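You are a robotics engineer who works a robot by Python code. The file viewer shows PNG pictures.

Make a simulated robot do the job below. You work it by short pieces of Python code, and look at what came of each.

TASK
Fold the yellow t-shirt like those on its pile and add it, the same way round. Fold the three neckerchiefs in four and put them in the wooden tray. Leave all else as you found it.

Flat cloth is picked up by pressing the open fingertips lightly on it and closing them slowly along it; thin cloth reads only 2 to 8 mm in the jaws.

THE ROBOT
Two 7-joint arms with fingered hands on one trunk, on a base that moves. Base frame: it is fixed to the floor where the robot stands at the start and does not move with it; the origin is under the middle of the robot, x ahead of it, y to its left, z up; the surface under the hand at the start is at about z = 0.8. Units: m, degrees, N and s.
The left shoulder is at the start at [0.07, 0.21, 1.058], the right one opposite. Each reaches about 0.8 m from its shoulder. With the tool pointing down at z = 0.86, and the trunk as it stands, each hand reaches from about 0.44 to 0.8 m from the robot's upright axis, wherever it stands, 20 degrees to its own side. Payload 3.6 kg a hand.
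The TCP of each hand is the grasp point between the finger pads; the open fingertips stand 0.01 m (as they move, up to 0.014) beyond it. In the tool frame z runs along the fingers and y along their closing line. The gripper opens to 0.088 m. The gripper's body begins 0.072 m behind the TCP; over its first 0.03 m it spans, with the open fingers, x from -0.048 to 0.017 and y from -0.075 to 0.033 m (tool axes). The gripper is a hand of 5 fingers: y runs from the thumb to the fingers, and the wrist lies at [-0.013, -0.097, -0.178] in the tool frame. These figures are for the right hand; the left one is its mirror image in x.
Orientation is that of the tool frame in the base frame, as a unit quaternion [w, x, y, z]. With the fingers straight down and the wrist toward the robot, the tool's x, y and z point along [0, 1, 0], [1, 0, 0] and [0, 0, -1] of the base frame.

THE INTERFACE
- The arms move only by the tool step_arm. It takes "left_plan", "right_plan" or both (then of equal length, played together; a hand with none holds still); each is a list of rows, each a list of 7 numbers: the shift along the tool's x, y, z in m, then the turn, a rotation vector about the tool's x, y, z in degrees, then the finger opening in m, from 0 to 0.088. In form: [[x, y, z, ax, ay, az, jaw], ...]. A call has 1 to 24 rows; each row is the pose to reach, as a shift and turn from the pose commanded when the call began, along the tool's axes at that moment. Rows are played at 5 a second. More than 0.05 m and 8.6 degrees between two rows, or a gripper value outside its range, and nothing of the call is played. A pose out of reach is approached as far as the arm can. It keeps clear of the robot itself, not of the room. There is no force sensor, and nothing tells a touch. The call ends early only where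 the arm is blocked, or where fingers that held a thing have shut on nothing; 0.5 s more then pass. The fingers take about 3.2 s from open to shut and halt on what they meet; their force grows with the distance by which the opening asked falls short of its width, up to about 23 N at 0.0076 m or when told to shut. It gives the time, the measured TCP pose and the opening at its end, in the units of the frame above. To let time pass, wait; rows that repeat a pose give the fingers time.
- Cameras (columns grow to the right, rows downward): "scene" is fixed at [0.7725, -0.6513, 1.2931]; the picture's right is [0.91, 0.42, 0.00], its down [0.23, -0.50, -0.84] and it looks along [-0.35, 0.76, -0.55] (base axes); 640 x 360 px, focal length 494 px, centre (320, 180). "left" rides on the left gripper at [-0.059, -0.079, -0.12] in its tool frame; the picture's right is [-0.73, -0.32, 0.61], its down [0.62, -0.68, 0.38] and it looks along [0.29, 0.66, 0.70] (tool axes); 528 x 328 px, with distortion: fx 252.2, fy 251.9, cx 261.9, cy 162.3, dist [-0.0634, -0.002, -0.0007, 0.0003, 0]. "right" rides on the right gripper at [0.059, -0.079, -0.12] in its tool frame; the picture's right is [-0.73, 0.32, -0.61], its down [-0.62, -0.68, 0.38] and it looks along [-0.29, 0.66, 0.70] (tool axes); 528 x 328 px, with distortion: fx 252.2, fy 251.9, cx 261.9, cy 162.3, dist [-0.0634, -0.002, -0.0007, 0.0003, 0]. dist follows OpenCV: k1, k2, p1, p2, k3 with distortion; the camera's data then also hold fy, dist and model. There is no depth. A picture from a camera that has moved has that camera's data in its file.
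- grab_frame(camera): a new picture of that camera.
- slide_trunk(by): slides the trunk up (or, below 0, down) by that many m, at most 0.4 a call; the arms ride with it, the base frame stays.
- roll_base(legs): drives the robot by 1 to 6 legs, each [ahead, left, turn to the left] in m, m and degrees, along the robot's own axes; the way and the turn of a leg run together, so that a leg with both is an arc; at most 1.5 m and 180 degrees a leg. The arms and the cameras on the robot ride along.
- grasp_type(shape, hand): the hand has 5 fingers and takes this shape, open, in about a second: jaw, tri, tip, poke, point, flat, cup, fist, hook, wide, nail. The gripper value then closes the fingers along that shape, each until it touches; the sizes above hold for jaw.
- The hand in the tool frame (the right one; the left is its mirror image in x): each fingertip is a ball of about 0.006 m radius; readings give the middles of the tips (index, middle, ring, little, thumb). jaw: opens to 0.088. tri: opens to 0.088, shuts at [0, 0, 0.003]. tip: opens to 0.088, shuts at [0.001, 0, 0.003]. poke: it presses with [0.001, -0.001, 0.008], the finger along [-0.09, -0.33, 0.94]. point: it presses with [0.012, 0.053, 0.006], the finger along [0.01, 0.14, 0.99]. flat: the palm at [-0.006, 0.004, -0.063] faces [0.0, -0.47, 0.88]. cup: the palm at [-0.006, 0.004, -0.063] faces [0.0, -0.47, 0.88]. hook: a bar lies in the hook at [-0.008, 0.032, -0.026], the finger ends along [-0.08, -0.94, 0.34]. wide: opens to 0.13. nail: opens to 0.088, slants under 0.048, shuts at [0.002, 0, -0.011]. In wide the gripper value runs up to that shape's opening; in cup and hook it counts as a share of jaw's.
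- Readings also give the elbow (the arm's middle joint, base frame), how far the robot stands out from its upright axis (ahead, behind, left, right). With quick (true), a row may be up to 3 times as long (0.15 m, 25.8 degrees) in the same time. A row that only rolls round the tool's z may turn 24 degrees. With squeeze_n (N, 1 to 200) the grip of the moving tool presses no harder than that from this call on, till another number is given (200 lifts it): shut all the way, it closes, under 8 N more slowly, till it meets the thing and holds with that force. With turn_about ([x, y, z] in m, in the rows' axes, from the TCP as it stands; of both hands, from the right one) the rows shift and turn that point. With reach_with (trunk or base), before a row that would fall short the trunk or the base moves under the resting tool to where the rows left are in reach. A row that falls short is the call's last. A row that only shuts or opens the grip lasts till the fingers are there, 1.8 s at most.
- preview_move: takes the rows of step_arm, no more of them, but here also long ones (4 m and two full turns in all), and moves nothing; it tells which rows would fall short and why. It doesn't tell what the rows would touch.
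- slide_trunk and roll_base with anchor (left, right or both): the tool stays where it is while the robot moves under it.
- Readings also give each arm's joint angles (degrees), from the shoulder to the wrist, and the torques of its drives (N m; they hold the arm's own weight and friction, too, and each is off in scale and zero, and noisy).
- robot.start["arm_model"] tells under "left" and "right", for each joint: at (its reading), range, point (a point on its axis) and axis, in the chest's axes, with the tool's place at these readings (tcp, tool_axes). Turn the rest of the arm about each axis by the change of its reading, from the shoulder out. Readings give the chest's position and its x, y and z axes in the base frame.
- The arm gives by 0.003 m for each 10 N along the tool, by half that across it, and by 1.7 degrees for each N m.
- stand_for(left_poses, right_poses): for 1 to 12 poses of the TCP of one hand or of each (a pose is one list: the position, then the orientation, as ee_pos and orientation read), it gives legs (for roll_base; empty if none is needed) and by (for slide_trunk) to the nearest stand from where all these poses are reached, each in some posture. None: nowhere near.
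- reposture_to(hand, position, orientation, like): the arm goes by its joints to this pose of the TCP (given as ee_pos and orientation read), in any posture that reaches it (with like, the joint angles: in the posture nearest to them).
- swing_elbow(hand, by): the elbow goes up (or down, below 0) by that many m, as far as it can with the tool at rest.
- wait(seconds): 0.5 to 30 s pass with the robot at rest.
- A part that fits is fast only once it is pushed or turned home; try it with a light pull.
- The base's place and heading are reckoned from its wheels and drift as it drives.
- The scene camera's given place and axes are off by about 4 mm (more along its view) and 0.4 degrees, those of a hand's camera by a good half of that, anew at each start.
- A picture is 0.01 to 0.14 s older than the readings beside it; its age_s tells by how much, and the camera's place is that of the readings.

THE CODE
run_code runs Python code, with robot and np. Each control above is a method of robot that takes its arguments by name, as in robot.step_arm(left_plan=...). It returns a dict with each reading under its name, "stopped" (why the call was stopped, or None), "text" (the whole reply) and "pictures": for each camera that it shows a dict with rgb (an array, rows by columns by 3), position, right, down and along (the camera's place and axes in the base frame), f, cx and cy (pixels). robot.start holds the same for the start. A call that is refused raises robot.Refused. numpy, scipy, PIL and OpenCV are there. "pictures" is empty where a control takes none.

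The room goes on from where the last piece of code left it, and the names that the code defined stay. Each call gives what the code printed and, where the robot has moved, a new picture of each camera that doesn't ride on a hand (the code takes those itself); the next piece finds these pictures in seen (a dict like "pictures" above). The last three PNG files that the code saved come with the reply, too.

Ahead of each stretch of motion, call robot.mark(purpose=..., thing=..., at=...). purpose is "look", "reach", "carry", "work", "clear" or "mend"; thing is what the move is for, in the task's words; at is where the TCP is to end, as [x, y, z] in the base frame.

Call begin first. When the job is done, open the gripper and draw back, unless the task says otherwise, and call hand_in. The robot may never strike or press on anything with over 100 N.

Request:
begin()

```text
The code runs in /workdir/runs/start0.
time_s: 0.0
left_ee_pos: [0.5615, 0.0895, 0.9672]
left_orientation: [-0.001, 0.707, 0.707, 0.001]
left_grip_width: 0.0878
left_shape: jaw
left_fingertips: [[-0.0056, 0.0486, 0.002], [0.009, 0.0507, 0.0026], [0.0232, 0.0503, 0.0001], [0.0358, 0.0478, -0.0154], [0.0003, -0.0497, 0.001]]
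left_joint angles: [119.1, 32.6, -110.9, 103.6, 76.6, -67.4, 74.9]
left_joint torques: [12.71, 0.71, 6.18, -3.01, -0.48, 0.37, -0.19]
left_elbow: [0.314, 0.353, 1.182]
right_ee_pos: [0.4786, -0.3428, 1.0106]
right_orientation: [-0.001, 0.707, 0.707, 0.001]
right_grip_width: 0.0878
right_shape: jaw
right_fingertips: [[0.0048, 0.049, 0.0017], [-0.0091, 0.0493, 0.0028], [-0.0227, 0.0504, -0.0004], [-0.0361, 0.0478, -0.0169], [0.0004, -0.0499, 0.0011]]
right_joint angles: [146.7, 76.9, -127.8, 116.3, -94.4, 71.3, -141.3]
right_joint torques: [7.81, -7.2, 5.81, -1.57, -0.25, -0.35, -0.14]
right_elbow: [0.136, -0.504, 1.126]
trunk travel left (down, up): [-0.594, 0.346]
robot x, y, heading: [-0.0022, 0.0, 0.2]
stands out: [0.62, 0.27, 0.42, 0.58]
chest position: [0.0027, -0.001, 1.0583]
chest axes: [[1.0, 0.0, -0.0026], [0.0, 1.0, 0.0009], [0.0026, -0.0009, 1.0]]
at 0 s; pictures: scene
```

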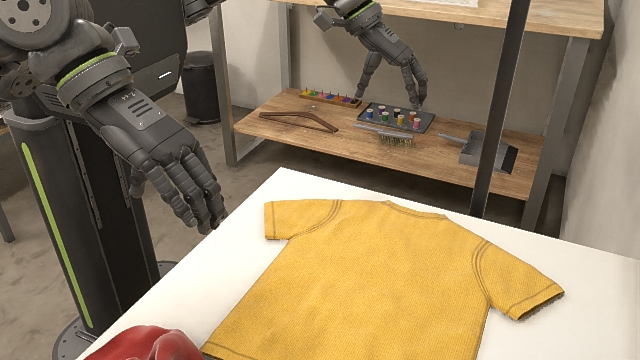

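```python
from PIL import Image
import json
def save(p,name,scale=2):
    im=Image.fromarray(p['rgb'].astype(np.uint8))
    im=im.resize((int(im.width*scale),int(im.height*scale)),Image.LANCZOS); im.save(name)
for c in ['scene','left','right']:
    r=robot.grab_frame(camera=c)
    p=r['pictures'][c]
    save(p,c+'.png')
    print({k:v for k,v in p.items() if k!='rgb'})
print(robot.start.keys())
print(robot.start['arm_model'])
print(r['text'])
```

```text
{'position': array([ 0.7725, -0.6513,  1.2931]), 'right': array([0.9056, 0.424 , 0.    ]), 'down': array([ 0.2328, -0.4973, -0.8357]), 'along': array([-0.3544,  0.7569, -0.5491]), 'f': 494.5, 'cx': 320.0, 'cy': 180.0, 'age_s': 0.085}
{'position': array([0.4837, 0.03  , 1.0886]), 'right': array([-0.3246, -0.7241, -0.6085]), 'down': array([-0.6823,  0.6249, -0.3795]), 'along': array([ 0.6551,  0.2919, -0.6969]), 'f': 252.2, 'cx': 261.9, 'cy': 162.3, 'fy': 251.9, 'dist': array([-0.0634, -0.002 , -0.0007,  0.0003,  0.    ]), 'model': 'radial', 'age_s': 0.052}
{'position': array([ 0.4   , -0.2837,  1.1328]), 'right': array([ 0.3252, -0.727 ,  0.6048]), 'down': array([-0.6822, -0.6232, -0.3823]), 'along': array([ 0.6549, -0.2883, -0.6986]), 'f': 252.2, 'cx': 261.9, 'cy': 162.3, 'fy': 251.9, 'dist': array([-0.0634, -0.002 , -0.0007,  0.0003,  0.    ]), 'model': 'radial', 'age_s': 0.033}
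dict_keys(['stopped', 'text', 'time_s', 'left_ee_pos', 'left_orientation', 'left_grip_width', 'left_shape', 'left_fingertips', 'left_joint angles', 'left_joint torques', 'left_elbow', 'right_ee_pos', 'right_orientation', 'right_grip_width', 'right_shape', 'right_fingertips', 'right_joint angles', 'right_joint torques', 'right_elbow', 'trunk travel left (down, up)', 'robot x, y, heading', 'stands out', 'chest position', 'chest axes', 'pictures', 'arm_model'])
{'left': {'at': [119.14, 32.6, -110.94, 103.63, 76.61, -67.43, 74.91], 'range': [[-66.0, 170.0], [-23.0, 147.0], [-147.0, 147.0], [2.0, 144.0], [-164.0, 164.0], [-81.0, 81.0], [-172.0, 172.0]], 'point': [[0.0673, 0.1433, 0.0002], [0.0673, 0.2113, 0.0001], [0.1349, 0.2609, 0.038], [0.3106, 0.3538, 0.1245], [0.375, 0.2805, 0.1208], [0.4588, 0.1039, 0.0891], [0.4921, 0.1039, 0.0454]], 'axis': [[0.0, -1.0, 0.0009], [-0.4892, 0.0008, 0.8722], [-0.7347, -0.5392, -0.4116], [0.289, 0.3002, -0.909], [-0.4233, 0.8918, 0.16], [-0.7685, -0.2598, -0.5848], [-0.6056, 0.0002, 0.7958]], 'slides': [False, False, False, False, False, False, False], 'tcp': [0.5565, 0.0913, -0.0882], 'tool_axes': [[0.0005, 1.0, 0.0001], [1.0, -0.0005, 0.0048], [0.0048, 0.0001, -1.0]]}, 'right': {'at': [146.65, 76.87, -127.78, 116.29, -94.45, 71.32, -141.3], 'range': [[-66.0, 170.0], [-23.0, 147.0], [-147.0, 147.0], [2.0, 144.0], [-164.0, 164.0], [-81.0, 81.0], [-172.0, 172.0]], 'point': [[0.0673, -0.1414, 0.0004], [0.0673, -0.2093, 0.0005], [0.0787, -0.2989, 0.0181], [0.1326, -0.5028, 0.0681], [0.2208, -0.4707, 0.0949], [0.3758, -0.3534, 0.1329], [0.4091, -0.3534, 0.0891]], 'axis': [[0.0, -1.0, 0.0009], [0.8367, -0.0005, -0.5476], [0.1244, -0.9737, 0.1909], [-0.3346, 0.14, 0.9319], [0.7824, 0.5924, 0.192], [-0.4977, 0.7801, -0.3791], [0.6052, -0.0008, -0.7961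]], 'slides': [False, False, False, False, False, False, False], 'tcp': [0.4734, -0.3409, -0.0445], 'tool_axes': [[0.0, 1.0, -0.0009], [1.0, 0.0, 0.0043], [0.0043, -0.0009, -1.0]]}}
taken
at 0 s; pictures: scene.png, left.png, right.png
```

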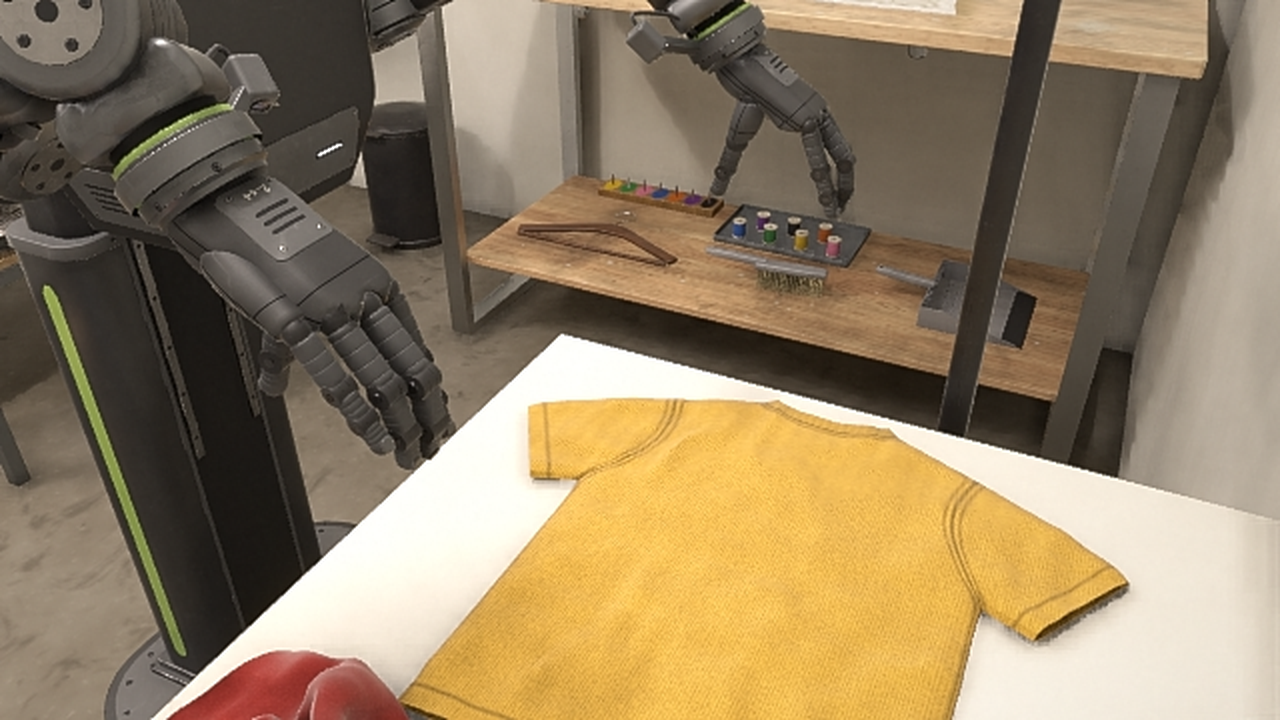

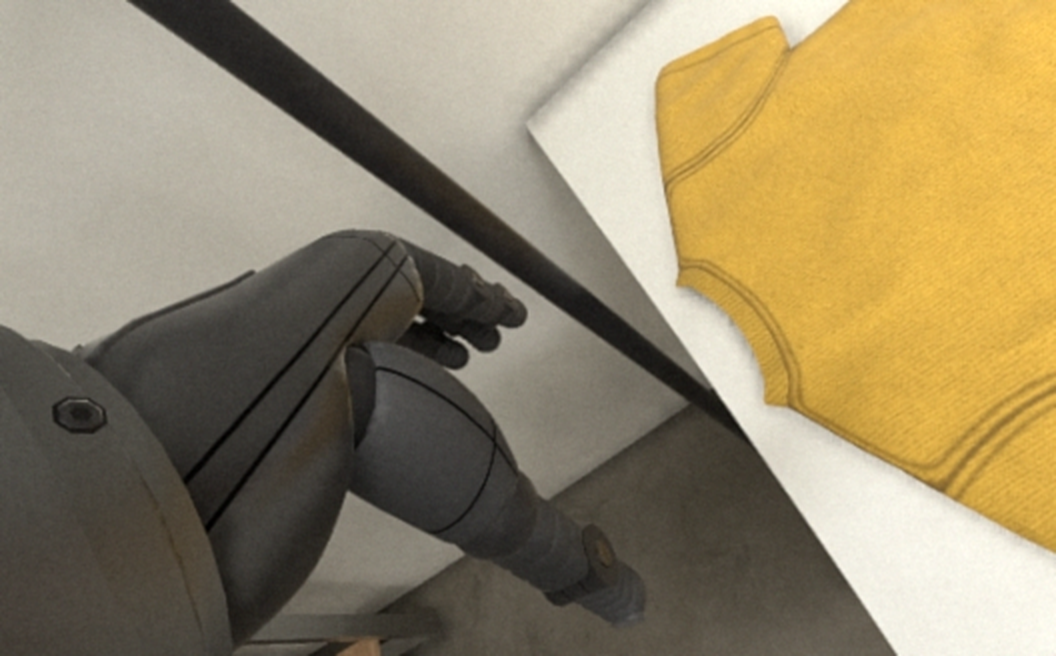

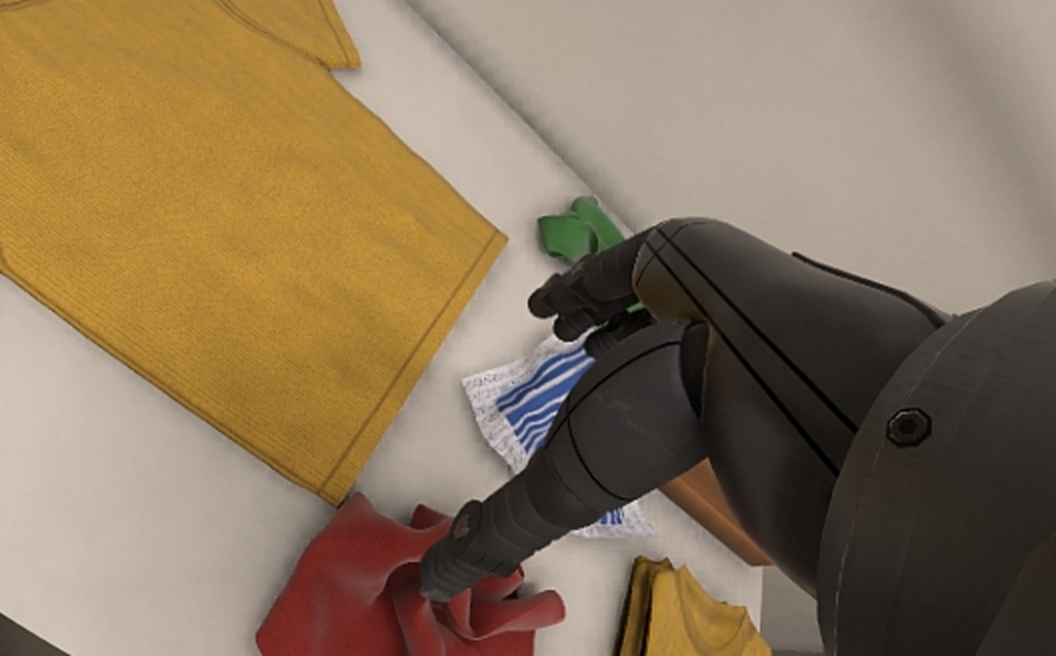

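```python
import cv2
from scipy.spatial.transform import Rotation as Rot, Slerp
from PIL import ImageDraw
def Kd(p):
    K=np.array([[p['f'],0,p['cx']],[0,p.get('fy',p['f']),p['cy']],[0,0,1.]])
    d=np.array(p.get('dist',np.zeros(5)),float)
    return K,d
def Rc(p): return np.array([p['right'],p['down'],p['along']])
def proj(p,P):
    P=np.atleast_2d(np.array(P,float))
    K,d=Kd(p)
    X=(P-p['position'])@Rc(p).T
    z=X[:,2]; zz=np.where(z>1e-3,z,1e-3)
    x=X[:,0]/zz; y=X[:,1]/zz
    r2=x*x+y*y
    k=1+d[0]*r2+d[1]*r2*r2+d[4]*r2**3
    xd=x*k+2*d[2]*x*y+d[3]*(r2+2*x*x); yd=y*k+d[2]*(r2+2*y*y)+2*d[3]*x*y
    uv=np.stack([K[0,0]*xd+K[0,2],K[1,1]*yd+K[1,2]],1)
    uv[(z<=1e-3)|(r2>3.0)]=-1e4
    return uv
def ray(p,u,v):
    K,d=Kd(p)
    n=cv2.undistortPointsIter(np.array([[[u,v]]],float),K,d,None,None,(cv2.TERM_CRITERIA_COUNT|cv2.TERM_CRITERIA_EPS,50,1e-9))[0,0]
    r=Rc(p).T@np.array([n[0],n[1],1.]); return r/np.linalg.norm(r)
def onz(p,u,v,z=0.8):
    r=ray(p,u,v); t=(z-p['position'][2])/r[2]; return p['position']+t*r
def tri(obs):
    A=np.zeros((3,3)); b=np.zeros(3)
    for p,u,v in obs:
        r=ray(p,u,v); M=np.eye(3)-np.outer(r,r); A+=M; b+=M@p['position']
    X=np.linalg.solve(A,b)
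    return X,[float(np.linalg.norm(np.cross(X-p['position'],ray(p,u,v)))) for p,u,v in obs]
def ortho(p,xr=(0.3,1.15),yr=(-1.0,0.25),z=0.8,res=0.001,grid=0.1,name=None):
    # picture: up = +x, left = +y
    xs=np.arange(xr[1],xr[0],-res); ys=np.arange(yr[1],yr[0],-res)
    X,Y=np.meshgrid(xs,ys,indexing='ij')
    uv=proj(p,np.stack([X.ravel(),Y.ravel(),np.full(X.size,z)],1))
    m=uv.reshape(X.shape+(2,)).astype(np.float32)
    im=cv2.remap(p['rgb'].astype(np.uint8),m[...,0],m[...,1],cv2.INTER_CUBIC)
    I=Image.fromarray(im)
    if grid:
        D=ImageDraw.Draw(I,'RGBA')
        for x in np.arange(np.ceil(xr[0]/grid-1e-6)*grid,xr[1],grid):
            r=(xr[1]-x)/res; D.line([(0,r),(I.width,r)],fill=(0,200,255,90)); D.text((2,r-11),'%.2f'%x,fill=(255,0,255,255))
        for y in np.arange(np.ceil(yr[0]/grid-1e-6)*grid,yr[1],grid):
            c=(yr[1]-y)/res; D.line([(c,0),(c,I.height)],fill=(0,200,255,90)); D.text((c+2,2),'%.2f'%y,fill=(255,0,255,255))
    if name: I.save(name)
    return I
def G(c):
    return robot.grab_frame(camera=c)['pictures'][c]
S0,L0,R0=G('scene'),G('left'),G('right')
for nm,a,b in [('neck far',(893/2,431/2),(679/2,286/2)),('neck near',(775/2,401/2),(766/2,403/2)),('sleeve far tip',(1128/2,583/2),(657/2,76/2)),('armpit',(981/2,612/2),(790/2,48/2))]:
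    print(nm,tri([(S0,*a),(L0,*b)]))
print(tri([(S0,981/2,612/2),(R0,331/2,70/2)]))
print(tri([(S0,401/2,700/2),(R0,338/2,506/2)]))
ortho(S0,name='a.png');ortho(L0,name='b.png');ortho(R0,name='c.png')
```

```text
neck far (array([0.68828889, 0.03461523, 0.79337416]), [0.004443366130752367, 0.004443366130752407])
neck near (array([0.58704419, 0.03738586, 0.79126239]), [0.006607967166720297, 0.006607967166720316])
sleeve far tip (array([ 0.87470123, -0.06699073,  0.79470052]), [0.005889550152690291, 0.0058895501526905454])
armpit (array([ 0.78823183, -0.13791233,  0.79513347]), [0.00614399054756316, 0.00614399054756308])
(array([ 0.78539228, -0.14640528,  0.80484065]), [0.005522443605796187, 0.005522443605796145])
(array([ 0.48498417, -0.36312634,  0.80032802]), [0.00452538969083169, 0.00452538969083162])
at 0 s; pictures: a.png, b.png, c.png
```

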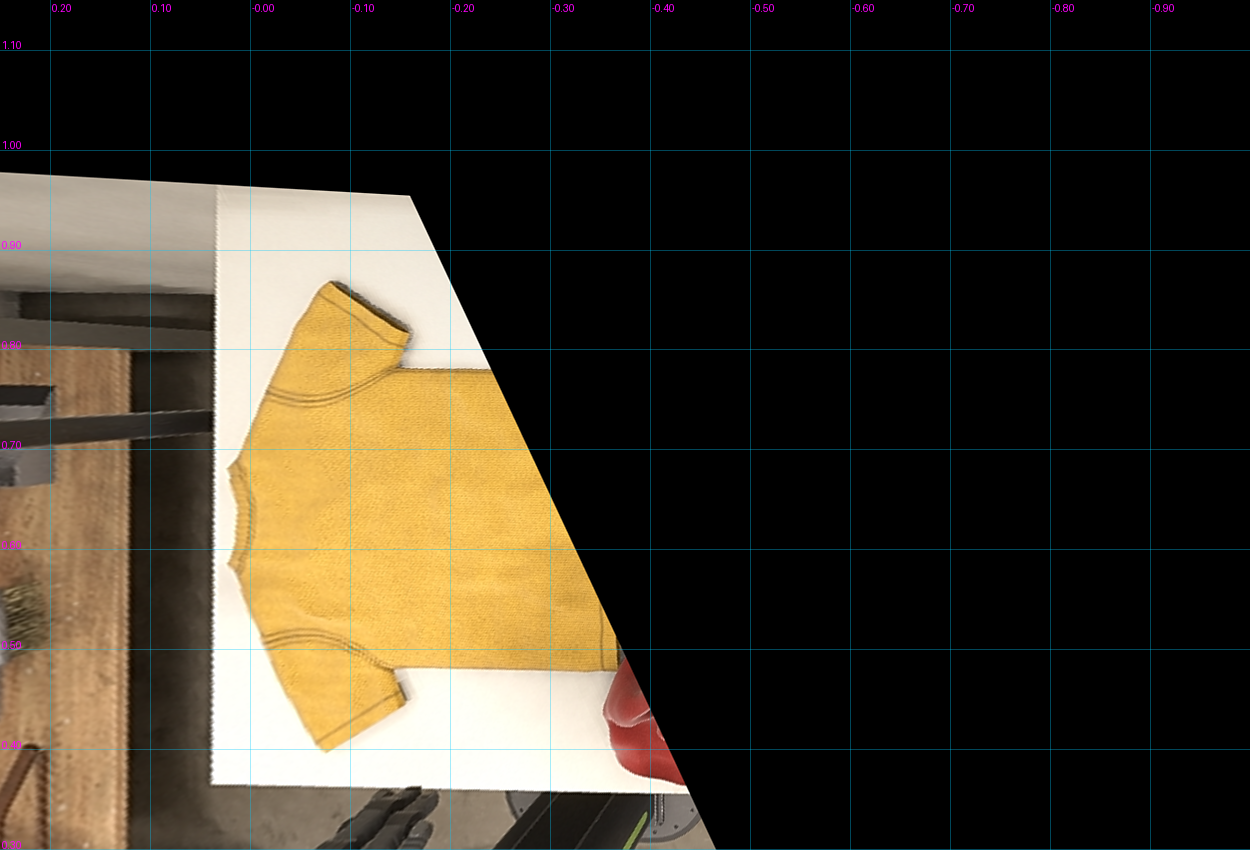

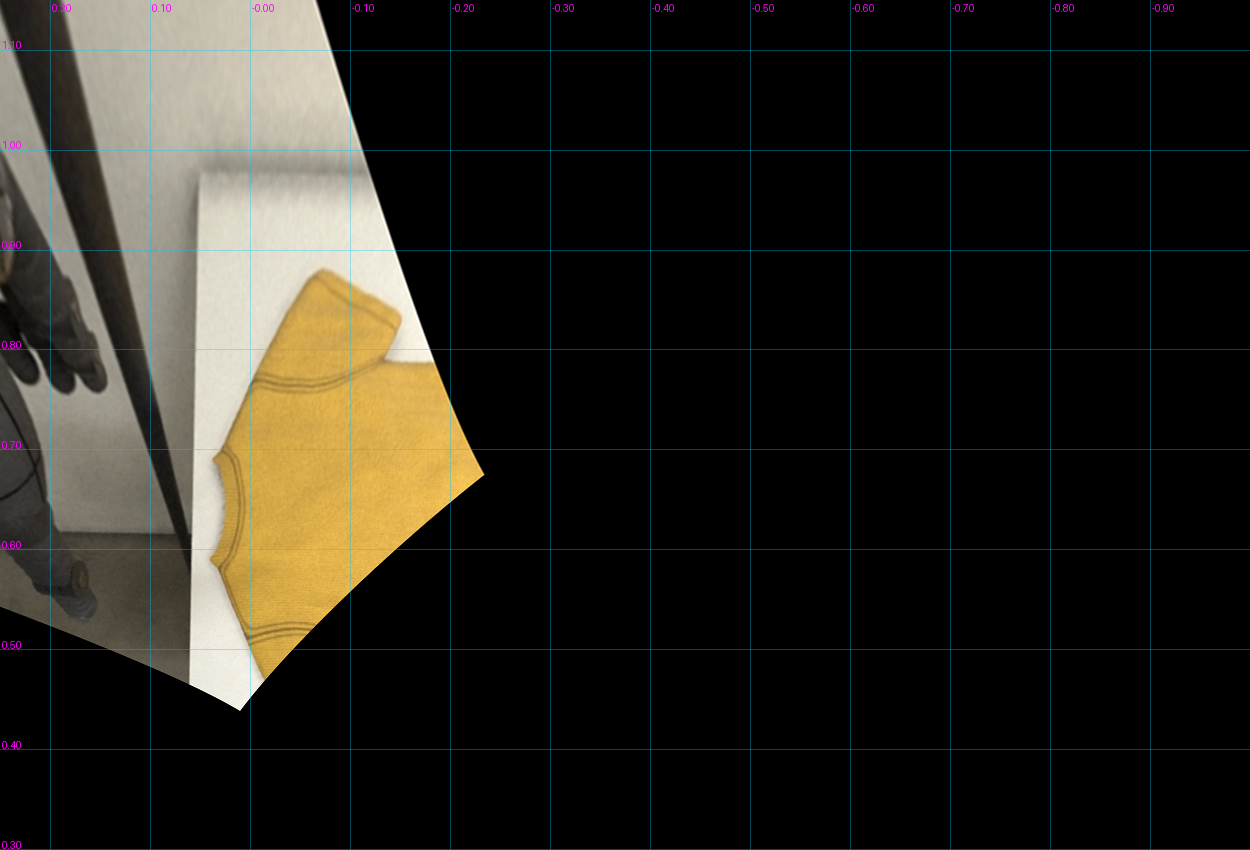

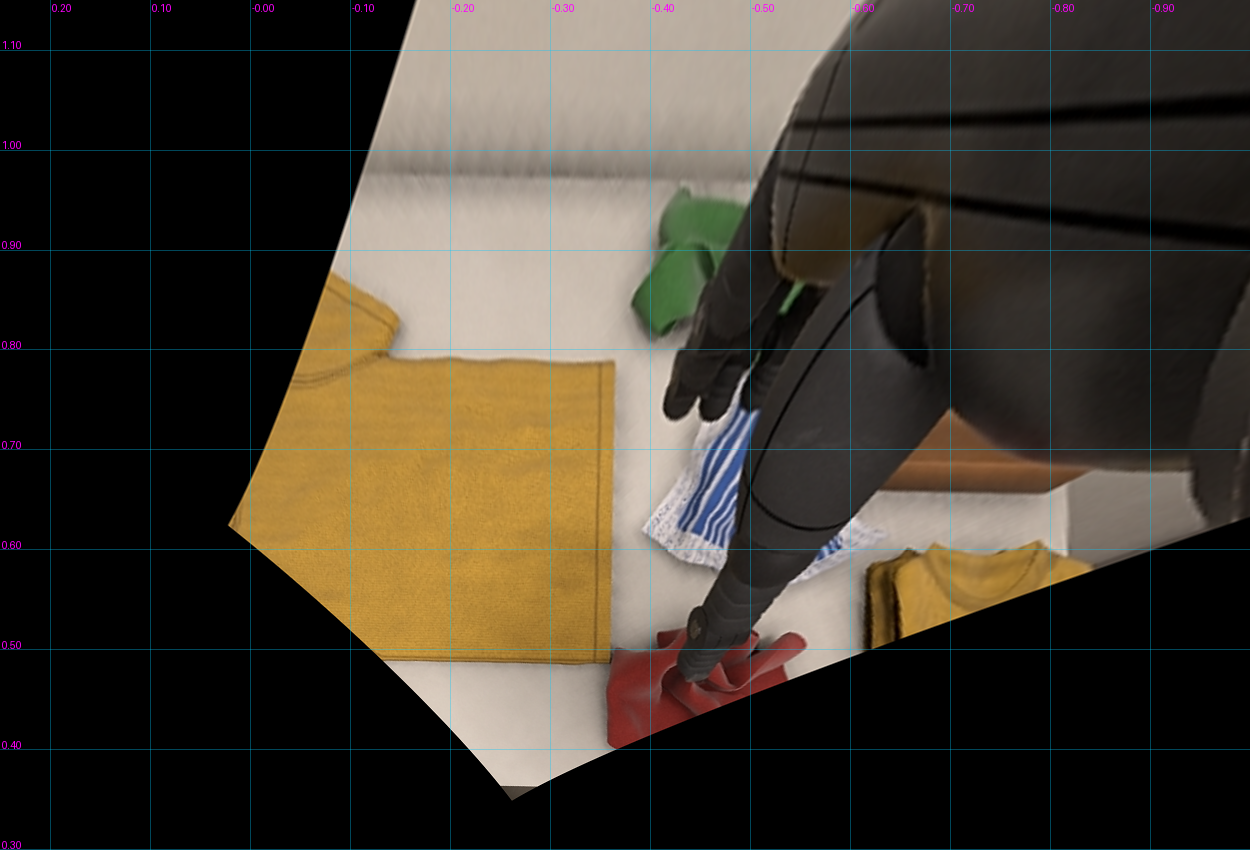

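```python
def q2R(q): return Rot.from_quat([q[1],q[2],q[3],q[0]])
def R2q(R):
    q=R.as_quat(); return [float(q[3]),float(q[0]),float(q[1]),float(q[2])]
RD=Rot.from_matrix(np.array([[0,1,0],[1,0,0],[0,0,-1.]]).T)
def ori(yaw=0,pitch=0,roll=0):
    # yaw about base z; pitch>0: fingers (tool z) lean toward tool +y ; roll>0: tool z leans toward tool +x
    return Rot.from_euler('z',yaw,degrees=True)*RD*Rot.from_euler('x',-pitch,degrees=True)*Rot.from_euler('y',roll,degrees=True)
CAM={}
st=robot.start
for h,p in (('left',L0),('right',R0)):
    R=q2R(st[h+'_orientation']); P=np.array(st[h+'_ee_pos'])
    CAM[h]=dict(t=R.inv().apply(p['position']-P),R=R.inv().apply(Rc(p)))
def virt(h,P,R):
    p=dict(R0); p['position']=np.array(P)+R.apply(CAM[h]['t']); a=R.apply(CAM[h]['R'])
    p['right'],p['down'],p['along']=a; p['rgb']=(R0 if h=='right' else L0)['rgb']; return p
ims=[]
for P,R in [((0.40,-0.55,1.10),ori(-20,-10)),((0.42,-0.60,1.12),ori(-20,-5,-15)),((0.42,-0.50,1.12),ori(-40,-5,-10)),((0.42,-0.55,1.12),ori(-30,-5,-25))]:
    ims.append(np.array(ortho(virt('right',P,R),res=0.002)))
Image.fromarray(np.vstack([np.hstack(ims[:2]),np.hstack(ims[2:])])).save('a.png')
print(ori(0,20).apply([0,0,1]),ori(0,0,20).apply([0,0,1]))
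```

```text
[ 0.34202014  0.         -0.93969262] [ 0.          0.34202014 -0.93969262]
at 0 s; pictures: a.png
```

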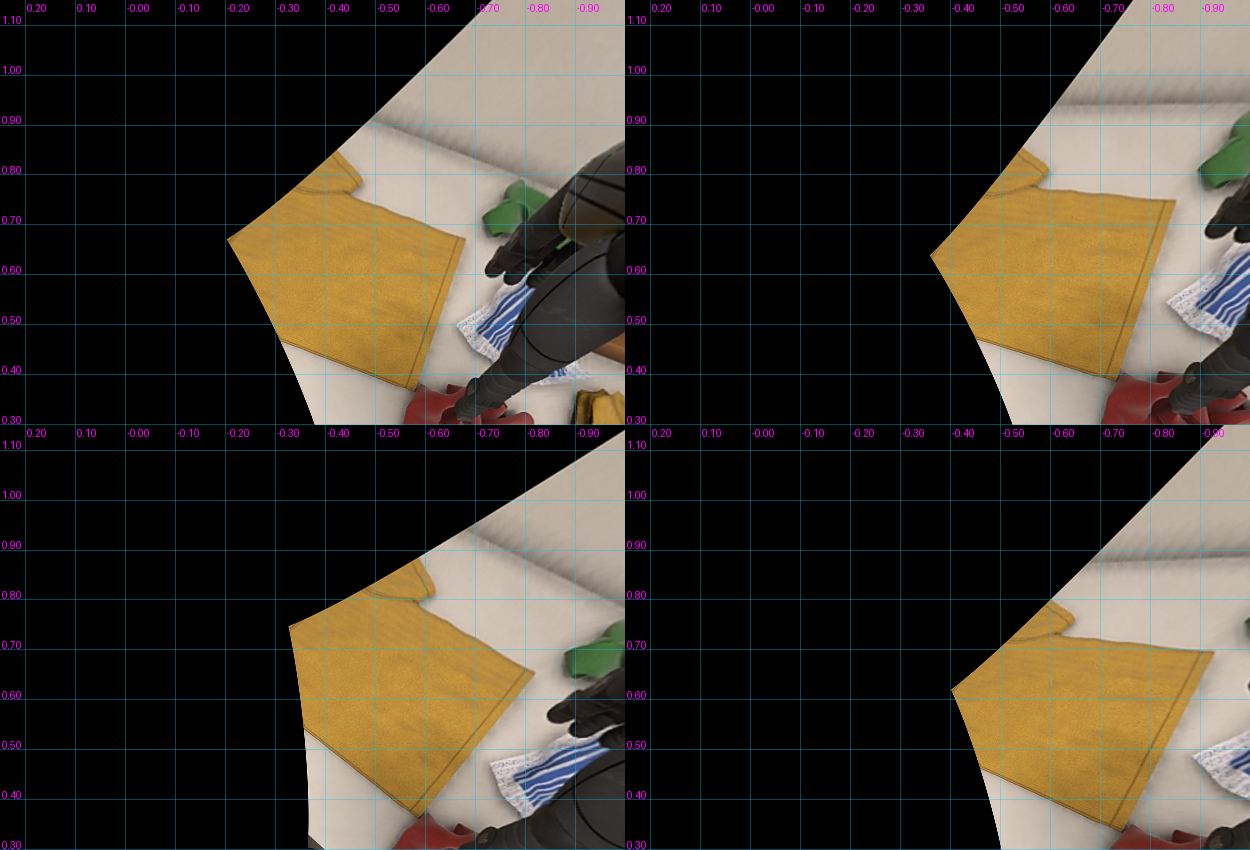

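```python
LAST=dict(robot.start)
CMD={}
def sync(r=None,hands=('left','right')):
    r=r or LAST
    for h in hands:
        j=CMD[h][2] if h in CMD else 0.088
        CMD[h]=(np.array(r[h+'_ee_pos'],float),q2R(r[h+'_orientation']),j)
sync()
def rows_of(h,poses,base=None):
    P0,Rr0,_=base or CMD[h]; out=[]
    for P,R,j in poses:
        d=Rr0.inv().apply(np.array(P)-P0); a=(Rr0.inv()*R).as_rotvec(degrees=True)
        out.append([float(x) for x in (*d,*a,min(0.088,max(0,j)))])
    return out
def nsteps(a,b,v=0.04,w=7.5):
    return max(1,int(np.ceil(max(np.linalg.norm(np.array(b[0])-a[0])/v,np.degrees((a[1].inv()*b[1]).magnitude())/w)-1e-9)))
def lin(a,b,n=None,v=0.04,w=7.5):
    n=n or nsteps(a,b,v,w)
    rv=(a[1].inv()*b[1]).as_rotvec()
    return [(np.array(a[0])+(np.array(b[0])-a[0])*t,a[1]*Rot.from_rotvec(rv*t),a[2]+(b[2]-a[2])*t) for t in np.arange(1,n+1)/n]
def via(h,wps,v=0.04,w=7.5,start=None):
    a=start or CMD[h]; out=[]
    for wp in wps:
        b=(np.array(wp[0],float),wp[1] if wp[1] is not None else a[1],wp[2] if wp[2] is not None else a[2])
        out+=lin(a,b,v=(wp[3] if len(wp)>3 else v),w=w); a=b
    return out
def rep(r):
    for h in ('left','right'):
        P=np.array(r[h+'_ee_pos']); R=q2R(r[h+'_orientation'])
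        print(h,P.round(4),'err',((P-CMD[h][0])*1000).round(1),'ang %.1f'%np.degrees((CMD[h][1].inv()*R).magnitude()),'jaw',r[h+'_grip_width'],'elbow',r[h+'_elbow'],'q',r[h+'_joint angles'])
    print('t',r['time_s'],'stopped',r['stopped'],'base',r['robot x, y, heading'],'chest',r['chest position'])
def play(left=None,right=None,quiet=False,**kw):
    global LAST
    pl={h:list(p) for h,p in (('left',left),('right',right)) if p}
    n=max(len(p) for p in pl.values())
    for h in pl: pl[h]+= [pl[h][-1]]*(n-len(pl[h]))
    nch=int(np.ceil(n/24)); sz=int(np.ceil(n/nch))
    for i in range(0,n,sz):
        args={h+'_plan':rows_of(h,pl[h][i:i+sz]) for h in pl}
        r=robot.step_arm(**args,**kw); LAST=r
        for h in pl: CMD[h]=pl[h][i:i+sz][-1]
        bad=r['stopped'] or any(np.linalg.norm(np.array(r[h+'_ee_pos'])-CMD[h][0])>0.012 for h in pl)
        if bad:
            print('!!!',r['text']); break
    if not quiet: rep(r)
    return r
def prev(left=None,right=None):
    pl={h:list(p) for h,p in (('left',left),('right',right)) if p}
    n=max(len(p) for p in pl.values())
    for h in pl: pl[h]+= [pl[h][-1]]*(n-len(pl[h]))
    idx=np.unique(np.linspace(0,n-1,min(n,24)).round().astype(int))
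    r=robot.preview_move(**{h+'_plan':rows_of(h,[pl[h][i] for i in idx]) for h in pl})
    print(r['text']); return r
pl=via('right',[((0.42,-0.55,1.12),ori(-15,-5,-15),None)])
r=prev(right=pl)
print(r.keys())
```

```text
right hand would fall short: row 3, 4, 5, 6, 7 (row 3: joint 1, 3, 6 at its end (1 is at the shoulder); short by 0.006 m and 1.0 degrees; another posture of the arm reaches the last pose; with reach_with the robot looks for a place from which the rows are in reach)
right fingertips at the last pose, as now bent (base frame): [[0.467, -0.557, 1.114], [0.464, -0.571, 1.117], [0.462, -0.583, 1.123], [0.459, -0.591, 1.142], [0.371, -0.536, 1.125]]
dict_keys(['stopped', 'text', 'right hand would fall short', 'right fingertips at the last pose, as now bent (base frame)', 'pictures'])
at 0 s; pictures: scene
```

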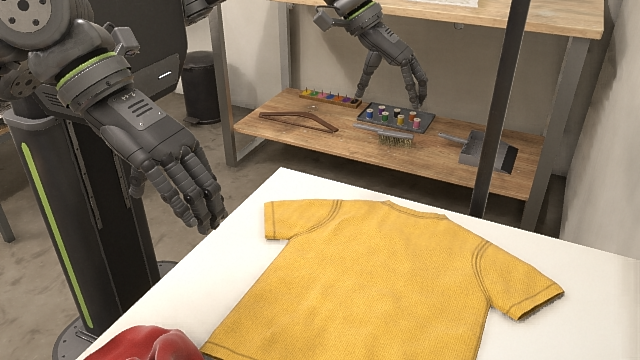

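```python
from scipy.optimize import least_squares
AM=robot.start['arm_model']
def rotm(a,t):
    K=np.array([[0,-a[2],a[1]],[a[2],0,-a[0]],[-a[1],a[0],0]]); return np.eye(3)+np.sin(t)*K+(1-np.cos(t))*K@K
MOD={h:dict(at=np.array(AM[h]['at']),rng=np.array(AM[h]['range']),pt=np.array(AM[h]['point']),ax=np.array(AM[h]['axis'])/np.linalg.norm(AM[h]['axis'],axis=1)[:,None],tcp=np.array(AM[h]['tcp']),ta=Rot.from_matrix(np.array(AM[h]['tool_axes']).T).as_matrix()) for h in AM}
def fk(h,q,full=False):
    m=MOD[h]; R=np.eye(3); t=np.zeros(3); pts=[]; axs=[]
    for i in range(7):
        pts.append(R@m['pt'][i]+t); axs.append(R@m['ax'][i])
        Ri=rotm(m['ax'][i],np.radians(q[i]-m['at'][i])); ti=m['pt'][i]-Ri@m['pt'][i]
        t=R@ti+t; R=R@Ri
    P=R@m['tcp']+t; Rt=R@m['ta']
    return (P,Rt,np.array(pts),np.array(axs)) if full else (P,Rt)
def tochest(P,R,stand):
    x,y,hd,z=stand; Rz=Rot.from_euler('z',hd,degrees=True)
    return Rz.inv().apply(np.array(P)-[x,y,z]),(Rz.inv()*R).as_matrix()
def ik(h,P,R,stand,q0,it=60,center=True):
    Pt,Rt=tochest(P,R,stand); m=MOD[h]; q=np.array(q0,float); lo,hi=m['rng'].T; mid=(lo+hi)/2; hr=(hi-lo)/2
    for k in range(it):
        p,r,pts,axs=fk(h,q,True)
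        e=np.concatenate([Pt-p,0.3*Rot.from_matrix(Rt@r.T).as_rotvec()])
        J=np.vstack([np.cross(axs,p-pts).T,0.3*axs.T])
        free=np.ones(7,bool)
        for _ in range(3):
            Jf=J*free; Ji=Jf.T@np.linalg.inv(Jf@Jf.T+1e-4*np.eye(6)); dq=Ji@e
            if center and k<it-10:
                g=-((q-mid)/hr)**5*0.15*free; dq+=g-Ji@(Jf@g)
            dq=np.degrees(dq); 
            blk=((q>=hi-1e-6)&(dq>0))|((q<=lo+1e-6)&(dq<0))
            if not (blk&free).any(): break
            free&=~blk
        mx=np.abs(dq).max()
        if mx>15: dq*=15/mx
        q=np.clip(q+dq,lo,hi)
        if mx<0.02: break
    p,r=fk(h,q)
    return q,np.linalg.norm(Pt-p),np.degrees(np.linalg.norm(Rot.from_matrix(Rt@r.T).as_rotvec())),np.minimum(q-lo,hi-q).min()
QL=np.array(st['left_joint angles']); QR=np.array(st['right_joint angles'])
for z in (1.058,1.15,1.25,1.35):
  for x in (0.40,0.5,0.65,0.8,0.87):
    out=[]
    for h,q0,y in (('left',QL,0.15),('right',QR,-0.15),('right',QL,-0.15)):
        q,e,a,mg=ik(h,(x,y,0.81),ori(),(0,0,0,z),q0)
        out.append('%s e%.3f m%3d'%(q.round().astype(int),e,mg))
    print(z,x,*out)
```

```text
1.058 0.4 [  97   53 -115  142   39  -78   99] e0.000 m  2 [ 100   53 -118  142 -141   76  -80] e0.000 m  2 [  96   54 -114  142   39  -78   98] e0.000 m  2
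1.058 0.5 [  92   49 -106  121   46  -69   84] e0.000 m 11 [  96   48 -111  121 -134   67  -94] e0.000 m 14 [  91   49 -106  121   45  -69   84] e0.000 m 11
1.058 0.65 [ 85  33 -95  81  56 -59  59] e0.000 m 22 [  92   32 -107   81 -119   53 -117] e0.000 m 28 [ 85  34 -95  81  56 -59  59] e0.000 m 22
1.058 0.8 [ 82   4 -99  17  86 -45  18] e0.052 m 15 [  83    0 -103    9  -83   44 -168] e0.047 m  3 [ 82   4 -99  17  86 -45  18] e0.052 m 15
1.058 0.87 [  80    5 -102   17   91  -44   18] e0.138 m 15 [  79    0 -104    6  -77   44 -172] e0.137 m  0 [  80    5 -101   17   91  -44   18] e0.138 m 15
1.15 0.4 [  68   53 -104  133   20  -77   94] e0.000 m  3 [  75   52 -112  133 -159   75  -81] e0.000 m  4 [  67   54 -103  133   20  -77   94] e0.000 m  4
1.15 0.5 [ 71  47 -99 114  31 -66  83] e0.000 m 14 [  78   46 -107  114 -148   63  -92] e0.000 m 15 [ 71  47 -99 114  31 -66  83] e0.000 m 14
1.15 0.65 [ 72  30 -91  73  45 -53  59] e0.000 m 28 [  81   29 -107   73 -128   46 -113] e0.000 m 35 [ 72  30 -91  73  46 -53  59] e0.000 m 28
1.15 0.8 [  73    5 -104   17   87  -37   21] e0.080 m 15 [  74    5 -107   17  -88   36 -159] e0.081 m 12 [  73    5 -103   17   87  -37   21] e0.080 m 15
1.15 0.87 [  71    6 -104   17   90  -36   20] e0.169 m 15 [  71    2 -106    9  -78   35 -169] e0.154 m  2 [  71    6 -104   17   90  -36   20] e0.169 m 15
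1.25 0.4 [ 43  49 -92 118   5 -69  89] e0.000 m 11 [  89   27 -147  118 -164   62  -48] e0.008 m  0 [ 43  50 -91 118   5 -69  89] e0.000 m 12
1.25 0.5 [ 53  42 -91 100  18 -59  82] e0.000 m 21 [  62   41 -104  100 -161   56  -90] e0.000 m  3 [ 53  42 -91 100  18 -59  82] e0.000 m 22
1.25 0.65 [ 60  22 -87  57  38 -42  57] e0.000 m 38 [  70   21 -108   57 -134   35 -112] e0.000 m 30 [ 60  23 -87  57  38 -42  57] e0.000 m 39
1.25 0.8 [  64    6 -110   17   89  -27   26] e0.132 m 14 [  63    5 -110   16  -88   27 -157] e0.131 m 13 [  64    6 -110   17   89  -27   26] e0.132 m 14
1.25 0.87 [  62    6 -108   16   91  -28   23] e0.220 m 14 [  62    7 -110   17  -87   28 -157] e0.220 m 14 [  62    6 -108   16   91  -28   23] e0.220 m 14
1.35 0.4 [ 30  41 -86  98  -5 -57  90] e0.000 m 23 [  74   18 -147   97 -164   56  -46] e0.016 m  0 [ 30  41 -86  98  -5 -57  90] e0.000 m 24
1.35 0.5 [ 41  33 -87  80   8 -47  82] e0.000 m 33 [  74   17 -145   79 -164   40  -50] e0.003 m  0 [ 40  33 -87  80   8 -47  82] e0.000 m 34
1.35 0.65 [  54    2 -101   14   64  -18   39] e0.007 m 11 [  54    1 -104   12 -111   18 -144] e0.007 m  9 [  54    2 -100   14   63  -18   38] e0.007 m 11
1.35 0.8 [  58    6 -122   16   91  -17   35] e0.164 m 13 [  59    3 -119   13  -95   16 -144] e0.137 m 10 [  58    6 -122   16   91  -17   35] e0.163 m 14
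1.35 0.87 [  62    5 -125   17   83  -15   44] e0.193 m 14 [  57    2 -110   12  -89   19 -157] e0.220 m  9 [  61    5 -120   14   84  -15   39] e0.196 m 12
at 0 s; pictures: none, as the robot has not moved
```

```python
robot.mark(purpose='reach',thing='yellow t-shirt',at=[0.56,-0.11,0.967])
r=robot.roll_base(legs=[[0,-0.20,0]]); LAST=r; sync(); rep(r)
L1,R1=G('left'),G('right')
save(R1,'a.png'); ortho(R1,name='b.png'); save(L1,'c.png')
```

```text
left [ 0.5621 -0.1126  0.9675] err [0. 0. 0.] ang 0.0 jaw 0.0878 elbow [0.314, 0.151, 1.183] q [119.2, 32.5, -110.9, 103.6, 76.7, -67.5, 74.8]
right [ 0.4792 -0.5454  1.0102] err [0. 0. 0.] ang 0.0 jaw 0.0878 elbow [0.136, -0.705, 1.125] q [146.7, 77.0, -127.8, 116.2, -94.3, 71.4, -141.4]
t 2.0 stopped None base [0.0009, -0.2005, -0.4] chest [0.0035, -0.2031, 1.0583]
at 2 s; pictures: scene, a.png, b.png, c.png
```

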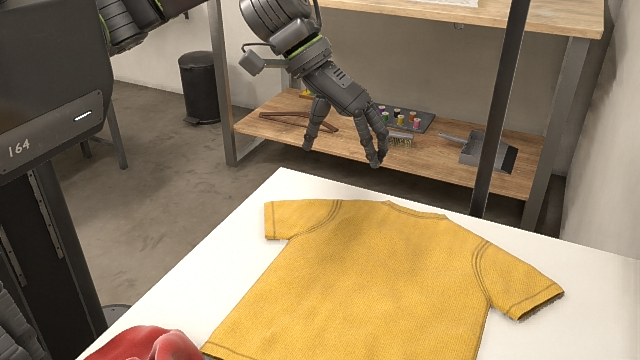

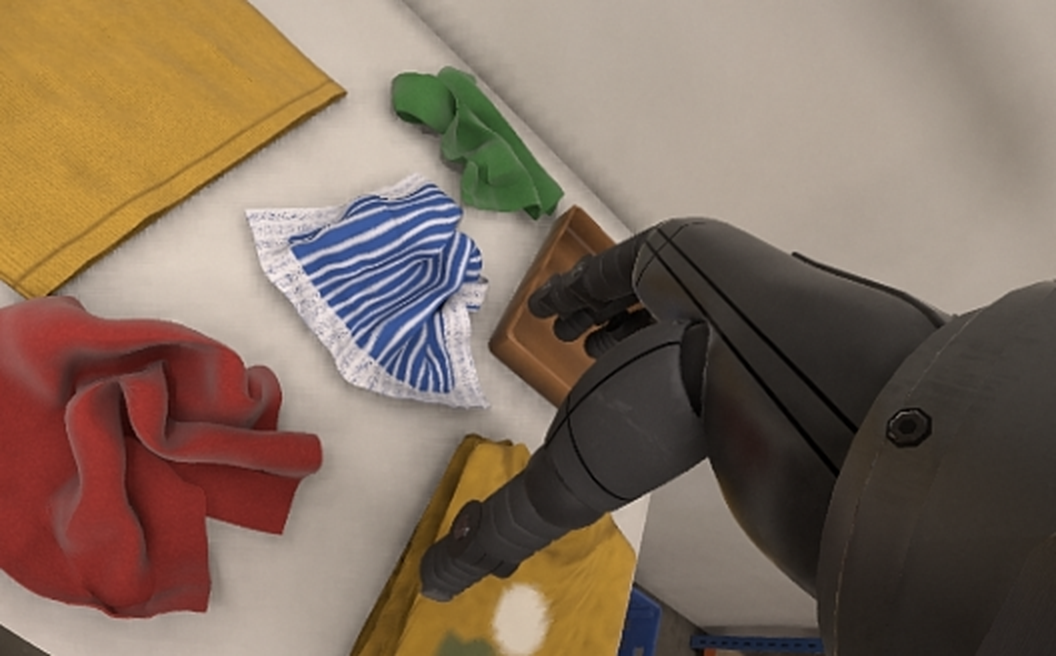

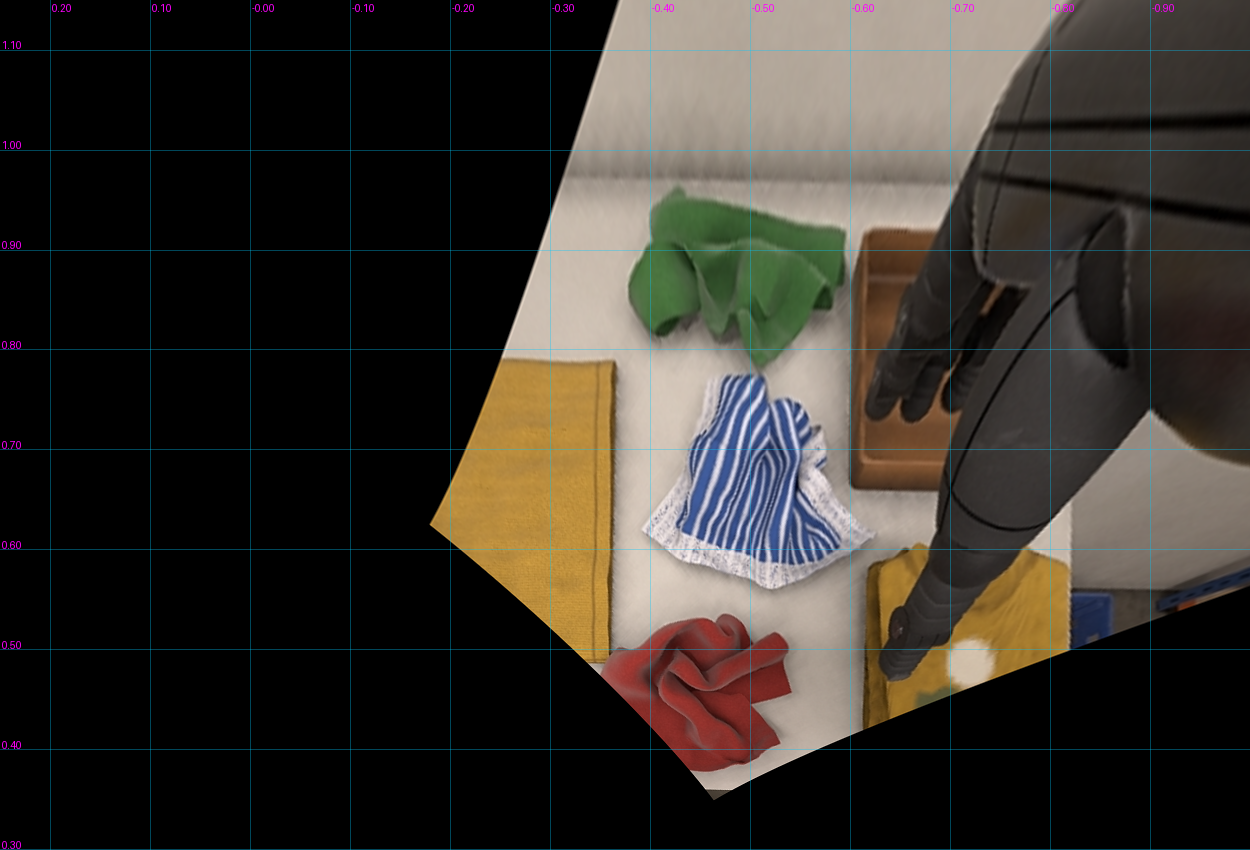

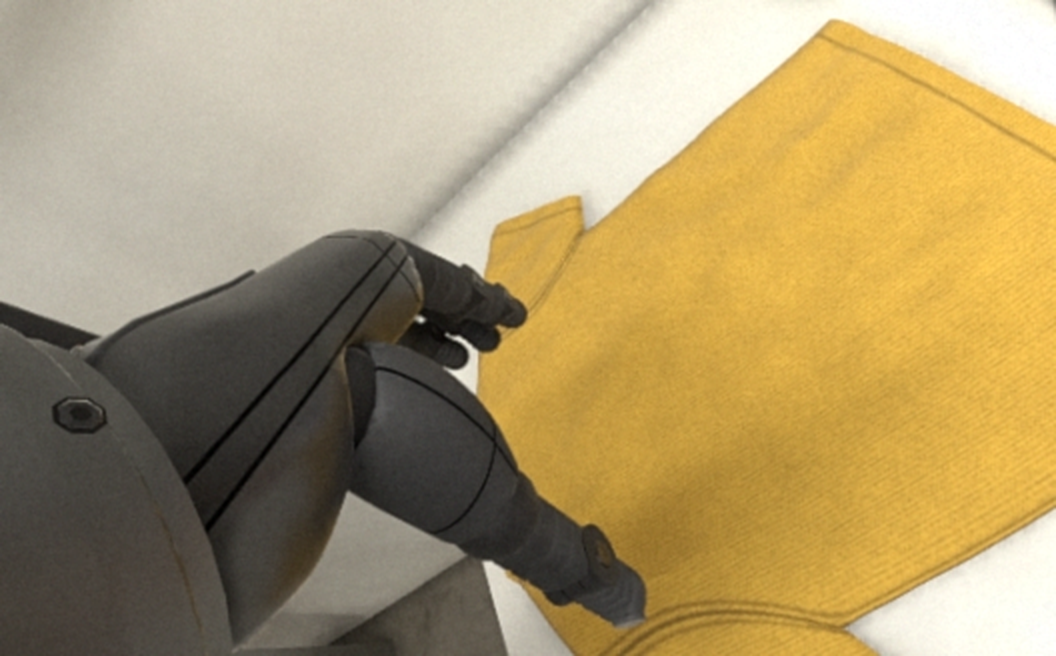

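```python
def stand_now(r=None):
    r=r or LAST; c=r['chest position']; return (c[0],c[1],r['robot x, y, heading'][2],c[2])
ims=[]
for P,R in [((0.40,-0.74,0.98),ori(-20,-10,0)),((0.42,-0.72,1.0),ori(-35,-10,0)),((0.42,-0.66,0.98),ori(-50,-5,0)),((0.38,-0.76,1.0),ori(-15,-10,0))]:
    ims.append(np.array(ortho(virt('right',P,R),res=0.002,xr=(0.2,1.05))))
    for q0 in (LAST['right_joint angles'],QL):
        q,e,a,mg=ik('right',P,R,stand_now(),q0); print(P,q.round(),round(e,3),round(a,1),round(mg))
Image.fromarray(np.vstack([np.hstack(ims[:2]),np.hstack(ims[2:])])).save('a.png')
```

```text
(0.4, -0.74, 0.98) [  24.  114.  -25.  100.  -78.   62. -158.] 0.0 0.0 14
(0.4, -0.74, 0.98) [ 24. 114. -25. 100. 102. -62.  22.] 0.0 0.0 19
(0.42, -0.72, 1.0) [ 160.   81. -147.   93.  -97.   81. -139.] 0.043 1.8 0
(0.42, -0.72, 1.0) [ 160.   81. -147.   93.   83.  -81.   41.] 0.042 1.8 0
(0.42, -0.66, 0.98) [ 155.   77. -147.  107. -105.   81. -107.] 0.054 3.7 0
(0.42, -0.66, 0.98) [ 155.   77. -147.  107.   75.  -81.   73.] 0.054 3.7 0
(0.38, -0.76, 1.0) [  32.  114.  -30.   97.  -74.   66. -170.] 0.0 0.0 2
(0.38, -0.76, 1.0) [ 29. 117. -29.  97. 110. -63.   9.] 0.0 0.0 18
at 2 s; pictures: a.png
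```

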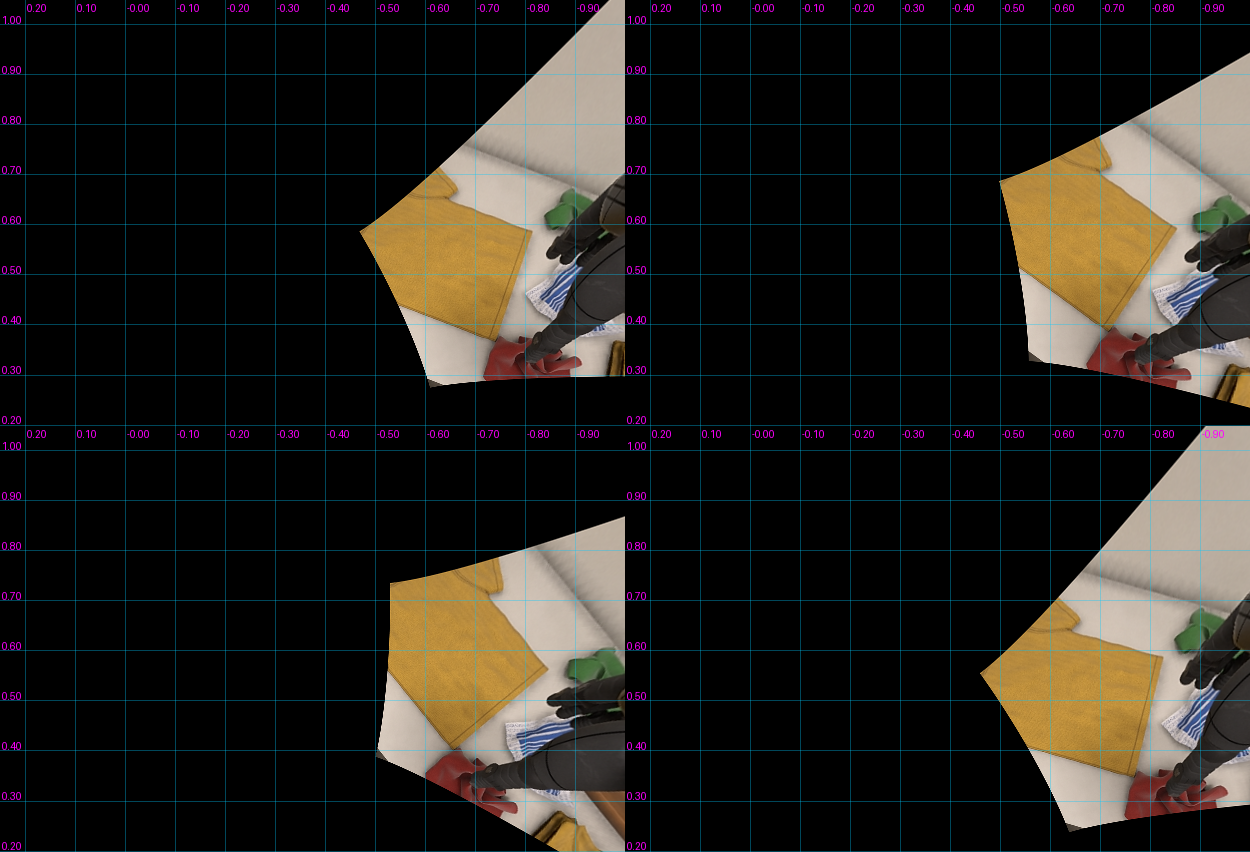

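```python
ims=[]
for P,R in [((0.36,-0.74,0.95),ori(-20,0,0)),((0.35,-0.70,0.96),ori(-35,0,0)),((0.36,-0.72,0.97),ori(-25,5,0)),((0.34,-0.74,0.96),ori(-20,5,0))]:
    ims.append(np.array(ortho(virt('right',P,R),res=0.002,xr=(0.2,1.05),z=0.83)))
    prev(right=via('right',[(P,R,None)]))
Image.fromarray(np.vstack([np.hstack(ims[:2]),np.hstack(ims[2:])])).save('a.png')
```

```text
every row is in reach
right fingertips at the last pose, as now bent (base frame): [[0.407, -0.75, 0.95], [0.403, -0.764, 0.949], [0.398, -0.777, 0.952], [0.392, -0.788, 0.968], [0.312, -0.721, 0.951]]
right hand would fall short: row 2, 3, 4, 5, 6 (row 2: joint 6 at its end (1 is at the shoulder); short by 0.009 m and 1.0 degrees; another posture of the arm reaches the last pose; with reach_with the robot looks for a place from which the rows are in reach)
right fingertips at the last pose, as now bent (base frame): [[0.392, -0.722, 0.96], [0.385, -0.734, 0.959], [0.377, -0.746, 0.962], [0.368, -0.755, 0.978], [0.308, -0.669, 0.961]]
every row is in reach
right fingertips at the last pose, as now bent (base frame): [[0.405, -0.734, 0.974], [0.401, -0.747, 0.973], [0.394, -0.76, 0.976], [0.386, -0.77, 0.992], [0.314, -0.697, 0.966]]
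every row is in reach
right fingertips at the last pose, as now bent (base frame): [[0.387, -0.75, 0.964], [0.383, -0.764, 0.963], [0.378, -0.777, 0.966], [0.37, -0.788, 0.982], [0.292, -0.721, 0.956]]
at 2 s; pictures: scene, a.png
```

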